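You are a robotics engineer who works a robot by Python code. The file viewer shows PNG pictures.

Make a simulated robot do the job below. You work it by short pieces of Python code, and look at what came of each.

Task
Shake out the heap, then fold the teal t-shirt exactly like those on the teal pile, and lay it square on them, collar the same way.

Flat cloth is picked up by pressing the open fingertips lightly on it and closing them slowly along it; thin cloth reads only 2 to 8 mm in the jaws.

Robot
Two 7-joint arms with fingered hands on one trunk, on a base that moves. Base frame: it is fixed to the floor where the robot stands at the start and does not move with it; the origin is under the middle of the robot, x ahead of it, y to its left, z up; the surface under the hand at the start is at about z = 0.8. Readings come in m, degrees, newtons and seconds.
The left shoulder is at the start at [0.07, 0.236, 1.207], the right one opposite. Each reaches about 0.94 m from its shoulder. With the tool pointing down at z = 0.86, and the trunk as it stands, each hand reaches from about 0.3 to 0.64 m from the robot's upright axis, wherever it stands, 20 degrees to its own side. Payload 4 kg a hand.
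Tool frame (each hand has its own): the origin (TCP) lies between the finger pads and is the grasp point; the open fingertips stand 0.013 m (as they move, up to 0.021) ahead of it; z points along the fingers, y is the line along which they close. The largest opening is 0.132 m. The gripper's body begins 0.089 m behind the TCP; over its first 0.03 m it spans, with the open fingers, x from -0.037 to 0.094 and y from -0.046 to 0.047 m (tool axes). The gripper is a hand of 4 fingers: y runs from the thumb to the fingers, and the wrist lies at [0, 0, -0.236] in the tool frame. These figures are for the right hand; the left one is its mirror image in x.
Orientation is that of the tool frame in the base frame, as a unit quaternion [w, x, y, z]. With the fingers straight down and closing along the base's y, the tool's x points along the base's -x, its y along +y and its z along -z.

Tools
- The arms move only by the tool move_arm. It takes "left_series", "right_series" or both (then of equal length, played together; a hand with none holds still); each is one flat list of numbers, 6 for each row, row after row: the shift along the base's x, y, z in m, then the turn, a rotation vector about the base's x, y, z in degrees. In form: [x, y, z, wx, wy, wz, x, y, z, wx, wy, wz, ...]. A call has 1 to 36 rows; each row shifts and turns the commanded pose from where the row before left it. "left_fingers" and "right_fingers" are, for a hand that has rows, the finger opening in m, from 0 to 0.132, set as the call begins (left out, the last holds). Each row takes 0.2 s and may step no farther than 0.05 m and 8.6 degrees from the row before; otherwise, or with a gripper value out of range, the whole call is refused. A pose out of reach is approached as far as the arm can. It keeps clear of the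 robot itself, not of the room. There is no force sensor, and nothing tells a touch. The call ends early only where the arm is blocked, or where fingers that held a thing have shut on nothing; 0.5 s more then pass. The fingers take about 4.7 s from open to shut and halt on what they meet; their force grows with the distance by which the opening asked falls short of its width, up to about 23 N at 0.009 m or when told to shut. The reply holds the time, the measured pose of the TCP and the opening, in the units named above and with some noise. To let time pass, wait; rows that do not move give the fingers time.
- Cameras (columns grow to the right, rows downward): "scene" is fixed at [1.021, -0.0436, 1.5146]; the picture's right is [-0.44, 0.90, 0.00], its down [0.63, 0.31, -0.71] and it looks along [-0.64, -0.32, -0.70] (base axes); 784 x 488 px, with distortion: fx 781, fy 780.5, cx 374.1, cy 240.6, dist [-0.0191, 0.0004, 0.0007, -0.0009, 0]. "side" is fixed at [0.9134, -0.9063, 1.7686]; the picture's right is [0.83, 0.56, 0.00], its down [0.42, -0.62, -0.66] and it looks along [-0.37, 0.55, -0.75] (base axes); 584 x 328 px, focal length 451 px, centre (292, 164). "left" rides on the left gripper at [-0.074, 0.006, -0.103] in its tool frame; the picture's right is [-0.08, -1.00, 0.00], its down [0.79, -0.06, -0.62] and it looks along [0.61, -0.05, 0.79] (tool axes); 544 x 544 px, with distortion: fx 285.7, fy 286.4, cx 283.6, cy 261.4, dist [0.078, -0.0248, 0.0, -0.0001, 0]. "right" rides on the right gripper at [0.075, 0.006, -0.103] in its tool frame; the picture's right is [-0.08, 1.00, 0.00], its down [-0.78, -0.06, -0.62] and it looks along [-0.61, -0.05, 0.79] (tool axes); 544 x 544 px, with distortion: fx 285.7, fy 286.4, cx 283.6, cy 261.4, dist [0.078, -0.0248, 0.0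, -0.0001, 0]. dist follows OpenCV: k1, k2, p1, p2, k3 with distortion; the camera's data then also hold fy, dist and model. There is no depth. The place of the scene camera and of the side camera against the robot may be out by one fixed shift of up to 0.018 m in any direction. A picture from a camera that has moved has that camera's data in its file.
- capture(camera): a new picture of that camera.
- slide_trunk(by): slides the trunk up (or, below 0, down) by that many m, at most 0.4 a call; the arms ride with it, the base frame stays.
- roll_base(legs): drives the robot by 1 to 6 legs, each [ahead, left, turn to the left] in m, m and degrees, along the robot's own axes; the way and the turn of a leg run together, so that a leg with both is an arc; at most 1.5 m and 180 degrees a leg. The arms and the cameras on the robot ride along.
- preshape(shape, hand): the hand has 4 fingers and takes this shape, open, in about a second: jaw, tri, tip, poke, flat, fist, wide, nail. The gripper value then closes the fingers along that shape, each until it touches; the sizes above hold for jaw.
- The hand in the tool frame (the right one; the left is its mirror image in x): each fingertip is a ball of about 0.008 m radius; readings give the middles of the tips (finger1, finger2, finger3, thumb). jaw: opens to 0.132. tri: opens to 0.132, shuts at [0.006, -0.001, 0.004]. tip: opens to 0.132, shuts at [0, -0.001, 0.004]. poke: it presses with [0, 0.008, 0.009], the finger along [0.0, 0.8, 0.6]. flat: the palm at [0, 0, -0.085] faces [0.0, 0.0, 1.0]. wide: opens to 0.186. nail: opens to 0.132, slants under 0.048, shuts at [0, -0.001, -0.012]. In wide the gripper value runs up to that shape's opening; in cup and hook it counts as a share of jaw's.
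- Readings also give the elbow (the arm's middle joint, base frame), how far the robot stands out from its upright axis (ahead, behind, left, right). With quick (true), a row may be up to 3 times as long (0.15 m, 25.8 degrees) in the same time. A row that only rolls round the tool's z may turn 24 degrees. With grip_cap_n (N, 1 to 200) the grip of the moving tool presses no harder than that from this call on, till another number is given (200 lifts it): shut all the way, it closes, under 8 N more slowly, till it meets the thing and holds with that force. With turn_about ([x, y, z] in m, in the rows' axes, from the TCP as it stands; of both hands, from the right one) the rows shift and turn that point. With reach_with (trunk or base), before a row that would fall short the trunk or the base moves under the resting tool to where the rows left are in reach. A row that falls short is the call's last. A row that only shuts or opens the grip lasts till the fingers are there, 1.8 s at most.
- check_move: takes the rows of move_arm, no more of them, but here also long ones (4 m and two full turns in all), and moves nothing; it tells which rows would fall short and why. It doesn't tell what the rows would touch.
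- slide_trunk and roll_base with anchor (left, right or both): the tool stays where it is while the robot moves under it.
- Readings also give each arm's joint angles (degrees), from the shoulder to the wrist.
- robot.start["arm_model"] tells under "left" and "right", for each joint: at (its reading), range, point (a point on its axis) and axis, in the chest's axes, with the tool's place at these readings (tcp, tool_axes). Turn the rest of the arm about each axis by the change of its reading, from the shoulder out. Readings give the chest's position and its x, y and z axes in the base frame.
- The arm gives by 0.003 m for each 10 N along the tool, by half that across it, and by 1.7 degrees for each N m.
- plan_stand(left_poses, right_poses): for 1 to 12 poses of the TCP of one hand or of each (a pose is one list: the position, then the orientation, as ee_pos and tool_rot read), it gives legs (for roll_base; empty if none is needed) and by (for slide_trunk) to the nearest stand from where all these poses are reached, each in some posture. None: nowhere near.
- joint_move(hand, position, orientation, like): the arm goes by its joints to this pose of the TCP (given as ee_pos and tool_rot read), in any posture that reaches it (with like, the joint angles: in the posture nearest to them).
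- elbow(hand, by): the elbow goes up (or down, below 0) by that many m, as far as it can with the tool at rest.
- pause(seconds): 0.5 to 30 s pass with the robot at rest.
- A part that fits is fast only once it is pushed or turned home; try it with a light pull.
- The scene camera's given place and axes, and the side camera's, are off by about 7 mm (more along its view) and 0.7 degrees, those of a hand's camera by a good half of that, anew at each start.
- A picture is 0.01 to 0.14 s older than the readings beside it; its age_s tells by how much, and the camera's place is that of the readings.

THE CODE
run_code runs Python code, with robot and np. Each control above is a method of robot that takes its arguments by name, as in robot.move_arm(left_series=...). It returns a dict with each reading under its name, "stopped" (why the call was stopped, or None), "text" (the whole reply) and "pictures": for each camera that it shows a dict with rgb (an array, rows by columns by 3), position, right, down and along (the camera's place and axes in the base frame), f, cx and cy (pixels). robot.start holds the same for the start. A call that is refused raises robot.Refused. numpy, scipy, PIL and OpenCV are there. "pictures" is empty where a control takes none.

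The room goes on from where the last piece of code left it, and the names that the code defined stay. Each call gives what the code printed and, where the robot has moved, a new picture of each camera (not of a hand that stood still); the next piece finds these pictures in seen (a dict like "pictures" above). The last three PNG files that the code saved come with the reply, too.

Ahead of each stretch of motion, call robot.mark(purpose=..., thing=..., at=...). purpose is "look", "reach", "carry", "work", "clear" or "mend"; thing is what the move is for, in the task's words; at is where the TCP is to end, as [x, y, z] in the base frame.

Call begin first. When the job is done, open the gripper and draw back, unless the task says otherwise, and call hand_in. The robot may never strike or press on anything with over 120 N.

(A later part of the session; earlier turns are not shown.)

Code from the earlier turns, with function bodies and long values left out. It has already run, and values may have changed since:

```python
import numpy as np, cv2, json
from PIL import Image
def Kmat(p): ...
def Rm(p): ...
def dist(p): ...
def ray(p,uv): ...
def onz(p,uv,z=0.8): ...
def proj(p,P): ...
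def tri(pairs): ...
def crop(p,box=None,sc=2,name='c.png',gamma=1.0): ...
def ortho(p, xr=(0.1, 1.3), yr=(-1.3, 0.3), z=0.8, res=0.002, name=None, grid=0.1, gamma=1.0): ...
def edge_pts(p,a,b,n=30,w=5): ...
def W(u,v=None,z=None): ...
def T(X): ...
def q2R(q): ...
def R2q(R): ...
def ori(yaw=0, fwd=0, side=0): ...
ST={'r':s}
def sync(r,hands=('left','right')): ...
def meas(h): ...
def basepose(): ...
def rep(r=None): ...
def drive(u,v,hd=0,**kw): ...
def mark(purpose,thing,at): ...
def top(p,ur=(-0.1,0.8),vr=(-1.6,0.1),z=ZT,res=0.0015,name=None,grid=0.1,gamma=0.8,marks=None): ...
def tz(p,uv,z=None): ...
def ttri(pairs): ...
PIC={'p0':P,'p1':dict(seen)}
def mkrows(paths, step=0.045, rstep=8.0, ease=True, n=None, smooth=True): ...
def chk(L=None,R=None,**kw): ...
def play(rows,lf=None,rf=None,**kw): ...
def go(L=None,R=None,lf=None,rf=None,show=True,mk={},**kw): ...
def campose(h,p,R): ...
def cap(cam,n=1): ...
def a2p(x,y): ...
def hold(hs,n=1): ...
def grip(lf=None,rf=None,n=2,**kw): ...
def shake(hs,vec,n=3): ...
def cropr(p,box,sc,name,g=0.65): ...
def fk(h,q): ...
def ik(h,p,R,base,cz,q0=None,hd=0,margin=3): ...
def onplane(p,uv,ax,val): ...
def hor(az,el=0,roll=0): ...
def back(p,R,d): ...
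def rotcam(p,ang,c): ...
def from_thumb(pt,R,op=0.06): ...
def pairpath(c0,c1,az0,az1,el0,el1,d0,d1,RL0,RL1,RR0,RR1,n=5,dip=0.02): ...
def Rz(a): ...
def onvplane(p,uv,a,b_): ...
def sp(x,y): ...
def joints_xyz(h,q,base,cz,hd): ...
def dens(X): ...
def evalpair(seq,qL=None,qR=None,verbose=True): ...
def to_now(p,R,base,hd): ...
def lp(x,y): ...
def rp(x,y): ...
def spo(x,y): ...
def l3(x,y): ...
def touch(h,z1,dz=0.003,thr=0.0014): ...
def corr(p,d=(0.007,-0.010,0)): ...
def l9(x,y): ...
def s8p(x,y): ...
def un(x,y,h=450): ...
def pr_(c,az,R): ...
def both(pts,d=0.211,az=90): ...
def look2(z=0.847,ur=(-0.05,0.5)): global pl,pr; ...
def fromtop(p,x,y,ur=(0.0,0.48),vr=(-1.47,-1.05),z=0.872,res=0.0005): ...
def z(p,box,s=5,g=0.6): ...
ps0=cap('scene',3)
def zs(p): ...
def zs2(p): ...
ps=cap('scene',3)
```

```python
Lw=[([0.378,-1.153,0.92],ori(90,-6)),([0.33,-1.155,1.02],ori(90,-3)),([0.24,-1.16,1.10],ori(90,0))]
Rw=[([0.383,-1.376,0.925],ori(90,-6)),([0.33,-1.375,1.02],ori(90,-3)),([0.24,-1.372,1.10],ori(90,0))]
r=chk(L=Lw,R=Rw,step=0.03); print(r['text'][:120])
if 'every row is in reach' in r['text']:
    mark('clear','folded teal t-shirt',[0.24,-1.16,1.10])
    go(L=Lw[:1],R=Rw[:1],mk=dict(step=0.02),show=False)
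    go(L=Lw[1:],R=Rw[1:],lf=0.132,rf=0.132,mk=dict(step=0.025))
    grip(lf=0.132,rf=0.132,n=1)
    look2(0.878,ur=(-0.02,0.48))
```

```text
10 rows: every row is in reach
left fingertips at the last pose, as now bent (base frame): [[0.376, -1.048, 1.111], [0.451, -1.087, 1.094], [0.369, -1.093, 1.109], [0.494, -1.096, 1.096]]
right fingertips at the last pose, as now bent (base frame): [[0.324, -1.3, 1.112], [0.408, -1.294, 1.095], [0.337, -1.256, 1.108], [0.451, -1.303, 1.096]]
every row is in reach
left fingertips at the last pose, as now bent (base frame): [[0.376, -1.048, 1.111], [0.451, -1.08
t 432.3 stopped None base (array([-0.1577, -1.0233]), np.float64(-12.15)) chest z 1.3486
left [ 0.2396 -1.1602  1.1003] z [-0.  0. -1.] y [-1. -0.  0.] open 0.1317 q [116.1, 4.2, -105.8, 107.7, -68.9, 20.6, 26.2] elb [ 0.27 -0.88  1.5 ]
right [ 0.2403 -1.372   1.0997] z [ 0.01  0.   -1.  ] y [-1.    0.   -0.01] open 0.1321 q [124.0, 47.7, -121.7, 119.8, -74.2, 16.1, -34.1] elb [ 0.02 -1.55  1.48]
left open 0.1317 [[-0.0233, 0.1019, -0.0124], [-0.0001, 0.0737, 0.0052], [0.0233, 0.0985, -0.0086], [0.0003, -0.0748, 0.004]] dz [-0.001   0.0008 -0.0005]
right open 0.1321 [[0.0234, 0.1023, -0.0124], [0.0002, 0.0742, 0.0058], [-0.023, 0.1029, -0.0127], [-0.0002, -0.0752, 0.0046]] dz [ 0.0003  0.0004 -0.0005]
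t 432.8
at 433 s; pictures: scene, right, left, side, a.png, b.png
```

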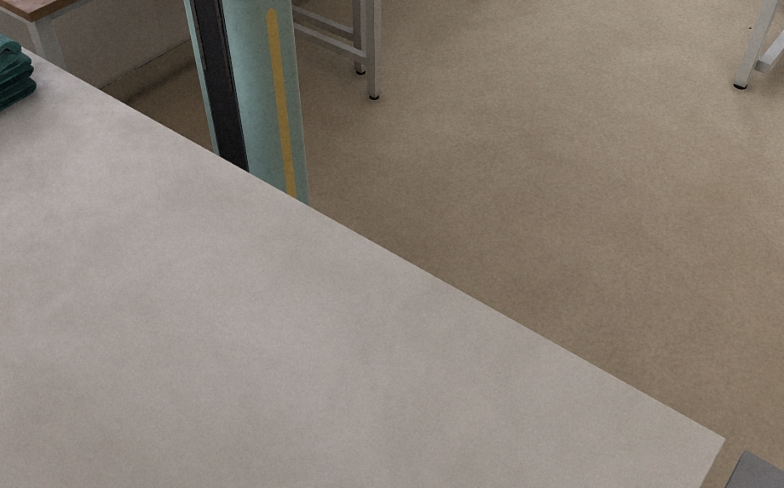

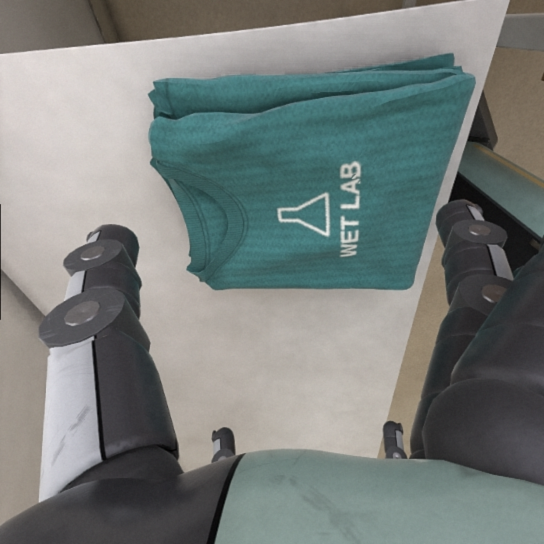

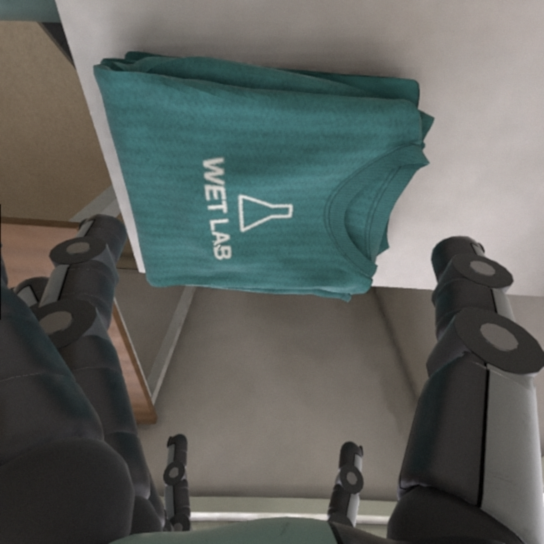

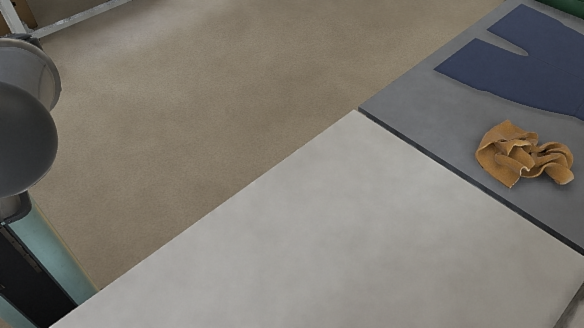

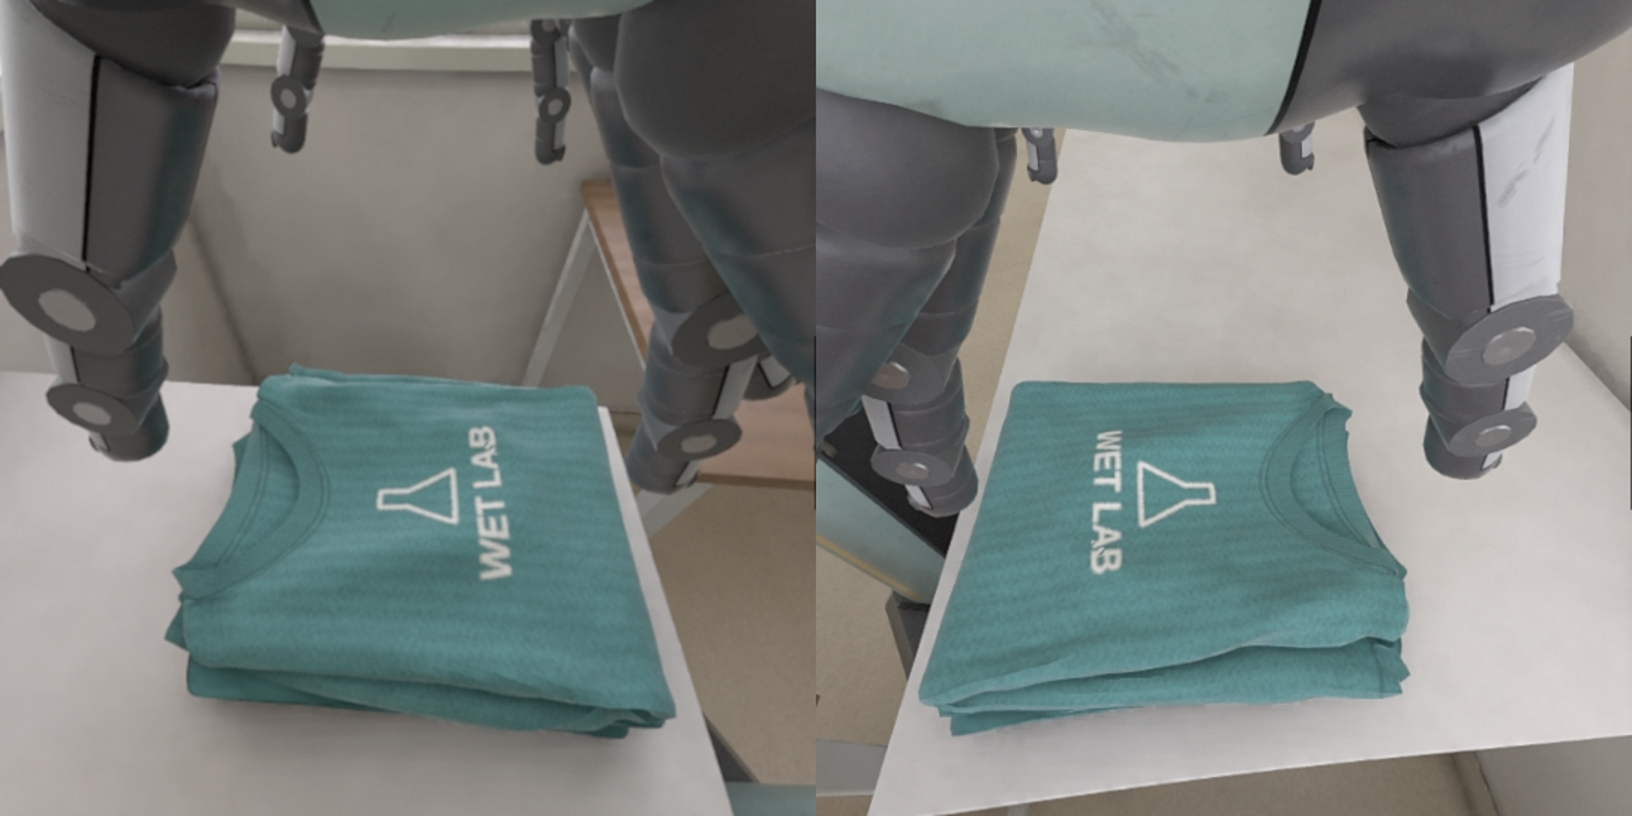

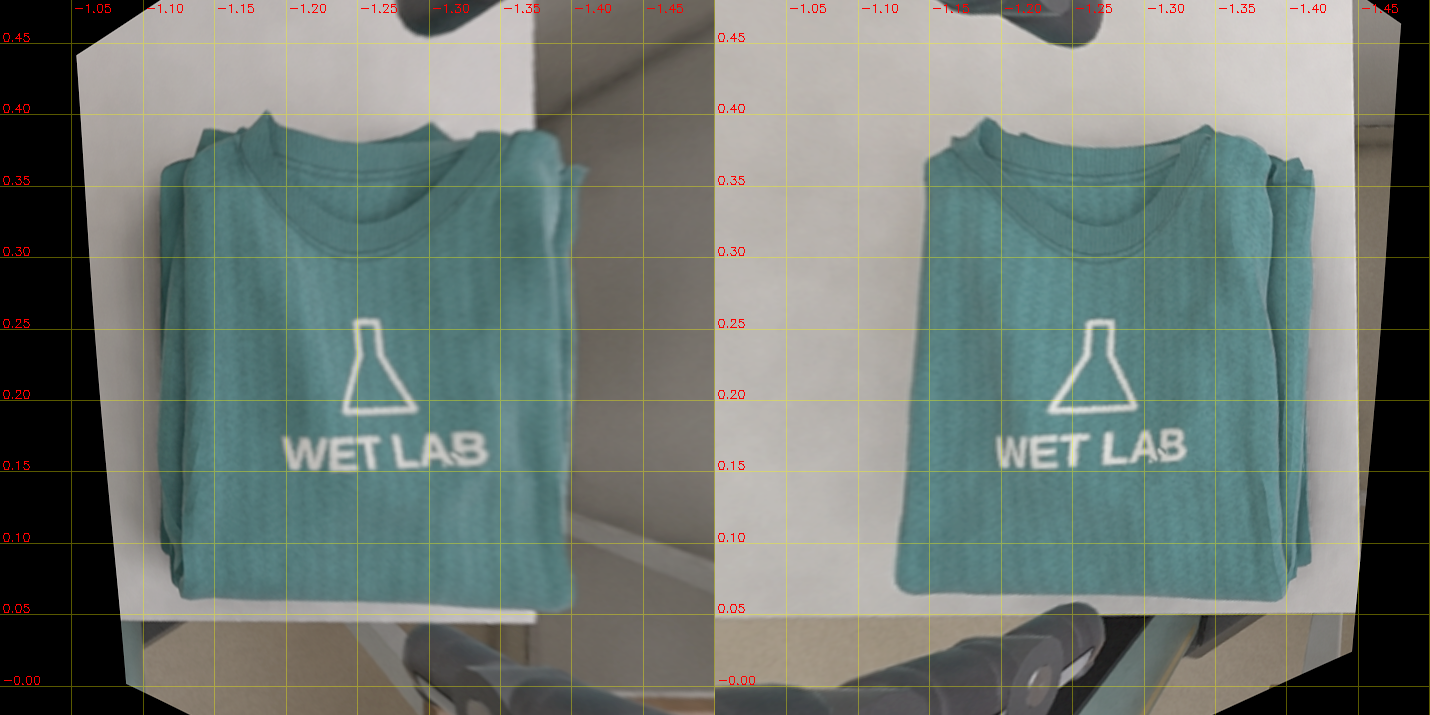

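```python
print(list(PIC.keys()) if isinstance(PIC,dict) else type(PIC))
pl=cap('left',6); pr=cap('right',6)
def zz(p,box,s=4,g=0.65):
    im=p['rgb'][::-1,::-1][box[1]:box[3],box[0]:box[2]]
    im=(255*(im/255.)**g).astype(np.uint8)
    return cv2.resize(im,None,fx=s,fy=s,interpolation=cv2.INTER_CUBIC)
Image.fromarray(zz(pl,(95,225,465,505))).save('a.png')
Image.fromarray(zz(pr,(50,235,420,505))).save('b.png')
ps=cap('scene',4)
Image.fromarray(zs2(ps)).save('c.png')
```

```text
['p0', 'p1', 'p2', 'h1', 'h2', 'h3', 'h4', 'h5', 'h6a', 'h6', 's1', 's2', 'f1', 'f2', 'f3', 'f4', 'f5', 'f6', 'f7', 'f8', 'f9', 'pile1', 'fin1']
at 433 s; pictures: a.png, b.png, c.png
```

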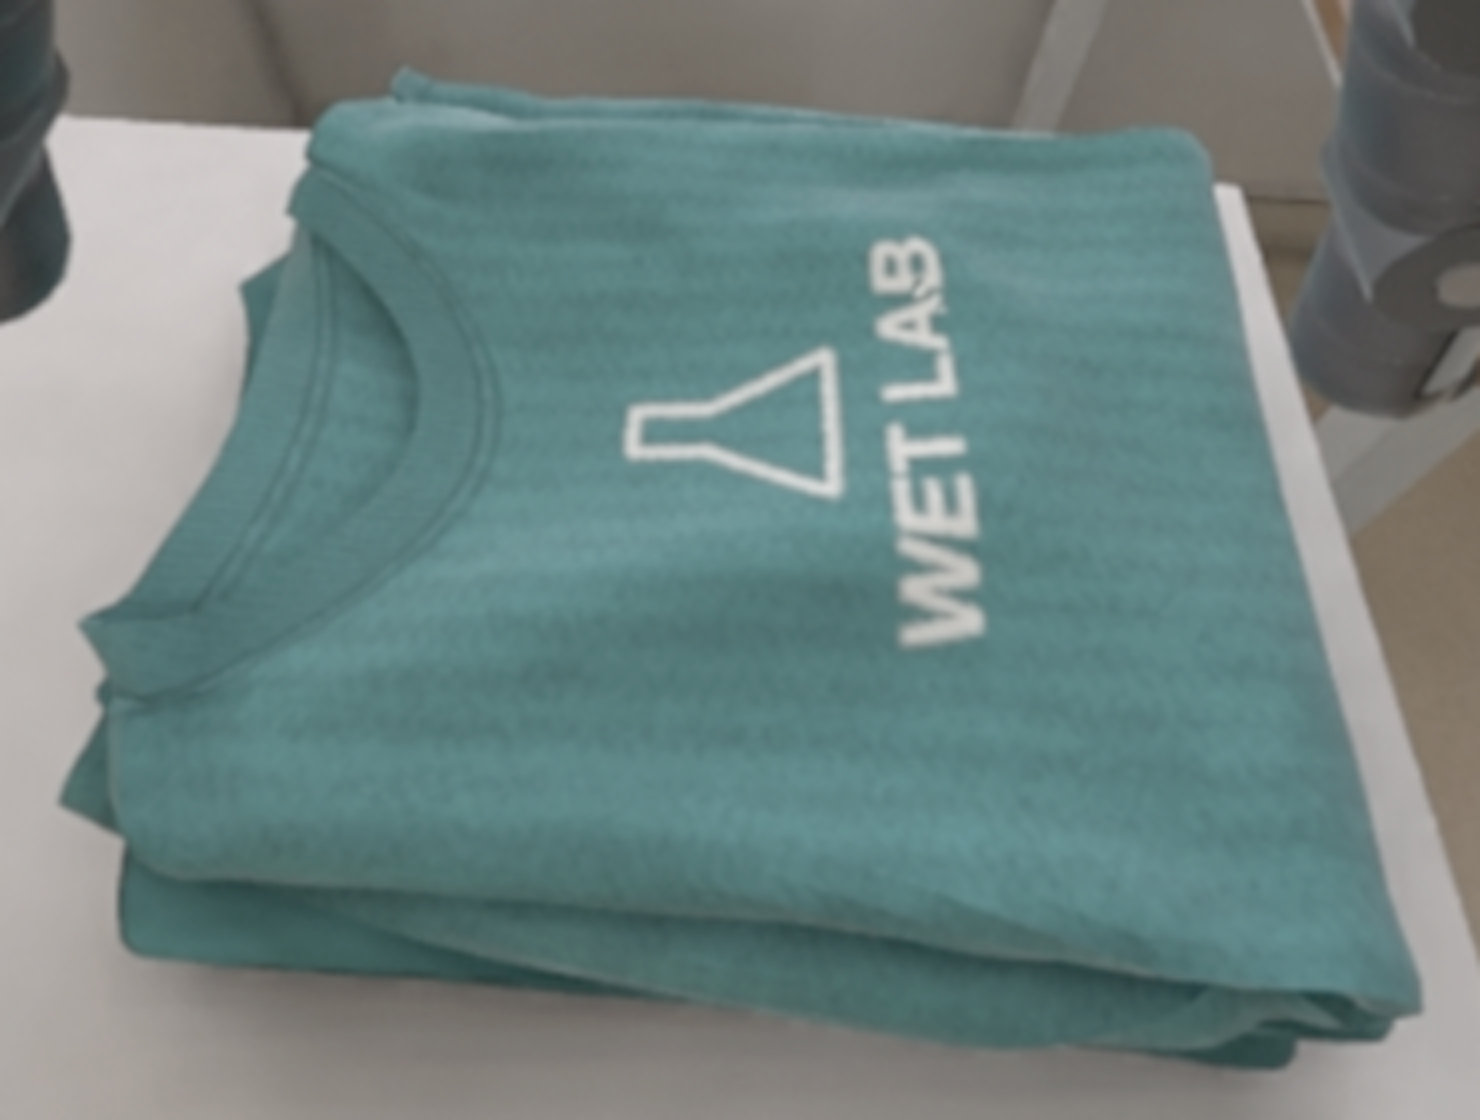

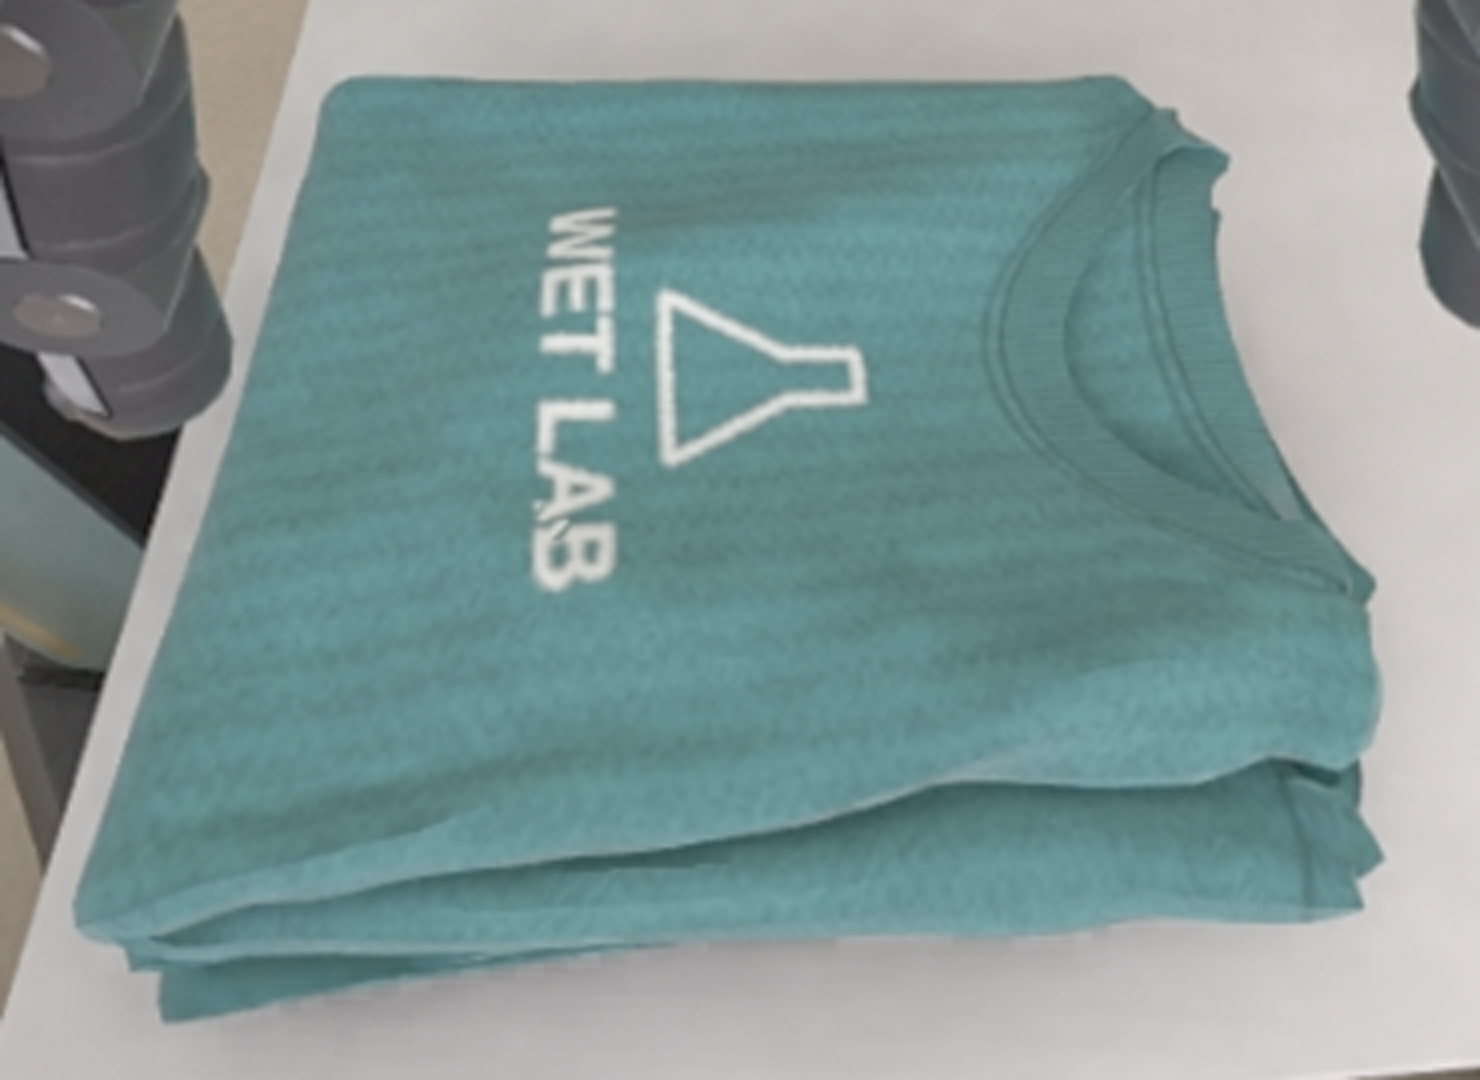

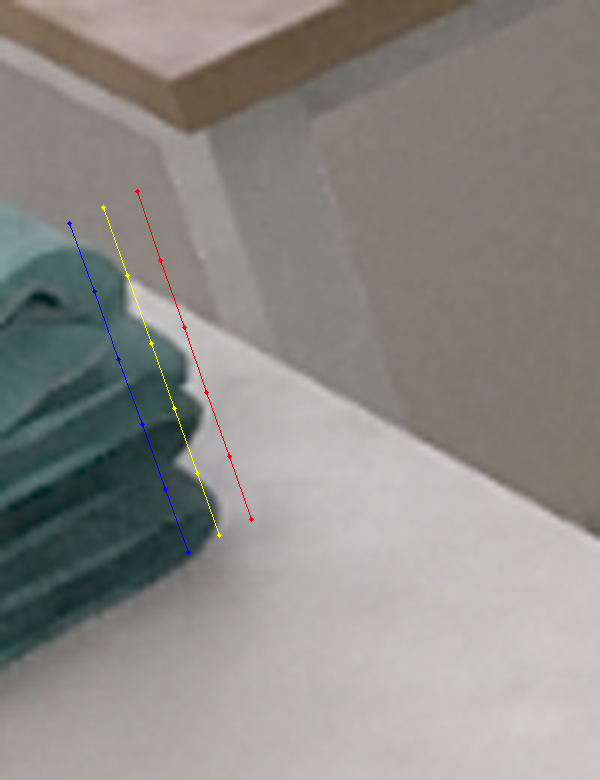

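```python
def L_(x,y): return (543-(95+x/4-0.375),543-(225+y/4-0.375))
def R_(x,y): return (543-(50+x/4-0.375),543-(235+y/4-0.375))
F={'flask top L':((628,455),(858,350)),'flask top R':((630,410),(865,400)),'flask base L':((838,495),(662,290)),'flask base R':((830,350),(668,463)),
'W top':((900,643),(617,212)),'neck L':((80,625),(1230,160)),'neck R':((288,210),(1377,585)),'neckline':((497,395),(985,340)),'hem R':((408,68),(1362,905)),'fold L':((1418,1005),(335,85)),'fold R':((1200,140),(78,915))}
for k,(a,b) in F.items(): print(k,*ttri([(pl,L_(*a)),(pr,R_(*b))]))
P=PIC['pile1']; print(type(P), P.keys() if isinstance(P,dict) else len(P))
pp=P if isinstance(P,(list,tuple)) else ([P] if 'rgb' in P else list(P.values()))
ims=[top(q,ur=(0,0.46),vr=(-1.47,-1.05),z=0.853,res=0.0008,grid=0.05,gamma=0.7) for q in pp[:2]]
ims.append(top(pr,ur=(0,0.46),vr=(-1.47,-1.05),z=0.876,res=0.0008,grid=0.05,gamma=0.7))
Image.fromarray(np.hstack(ims)).save('a.png')
```

```text
flask top L [ 0.2565 -1.2538  0.8663] [0. 0.]
flask top R [ 0.2574 -1.2713  0.8641] [0.0001 0.0001]
flask base L [ 0.1924 -1.2369  0.8845] [0.0006 0.0006]
flask base R [ 0.1935 -1.2932  0.875 ] [0.0013 0.0013]
W top [ 0.1751 -1.1979  0.8771] [0.0005 0.0005]
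neck L [ 0.4026 -1.187   0.8729] [0.002 0.002]
neck R [ 0.3944 -1.3426  0.8696] [0.0027 0.0027]
neckline [ 0.2975 -1.2627  0.8831] [0.0012 0.0012]
hem R [ 0.3628 -1.4166  0.8723] [0.0006 0.0006]
fold L [ 0.0642 -1.1278  0.8769] [0.0022 0.0022]
fold R [ 0.0574 -1.3942  0.8786] [0.0036 0.0036]
<class 'dict'> dict_keys(['left', 'right'])
at 433 s; pictures: a.png
```

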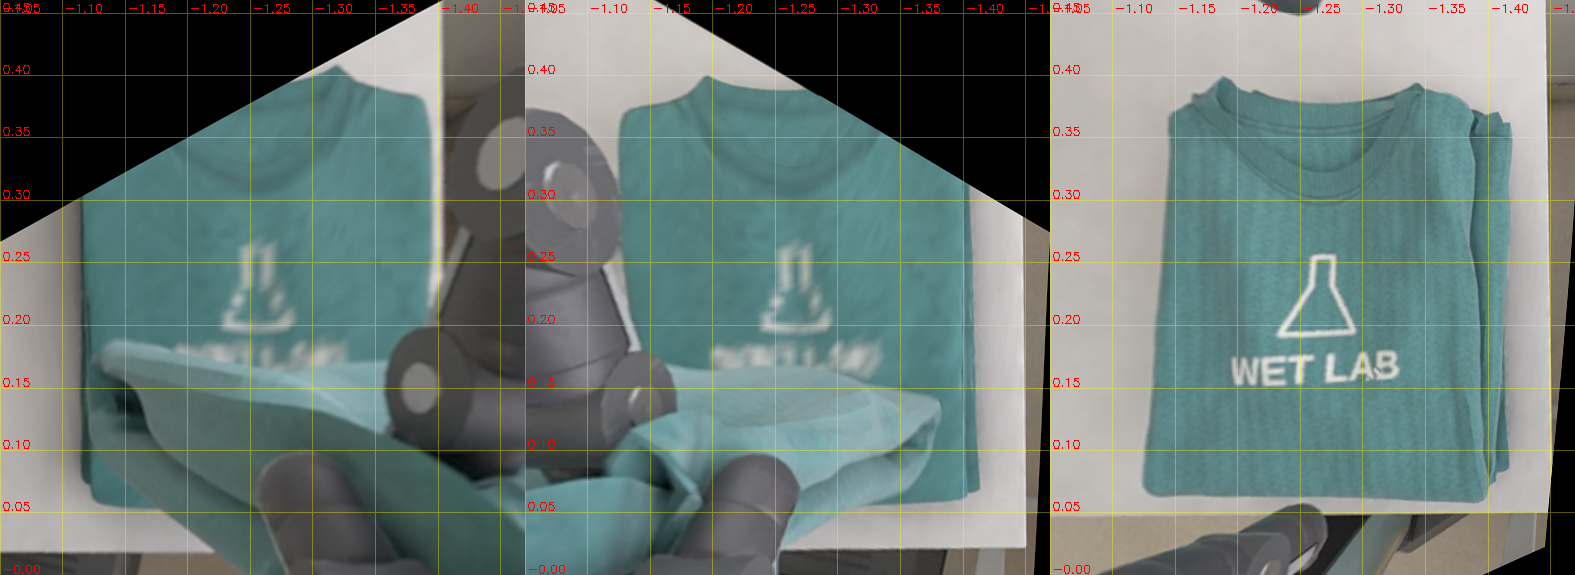

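Request:
hand_in()

```text
Handed in.
```

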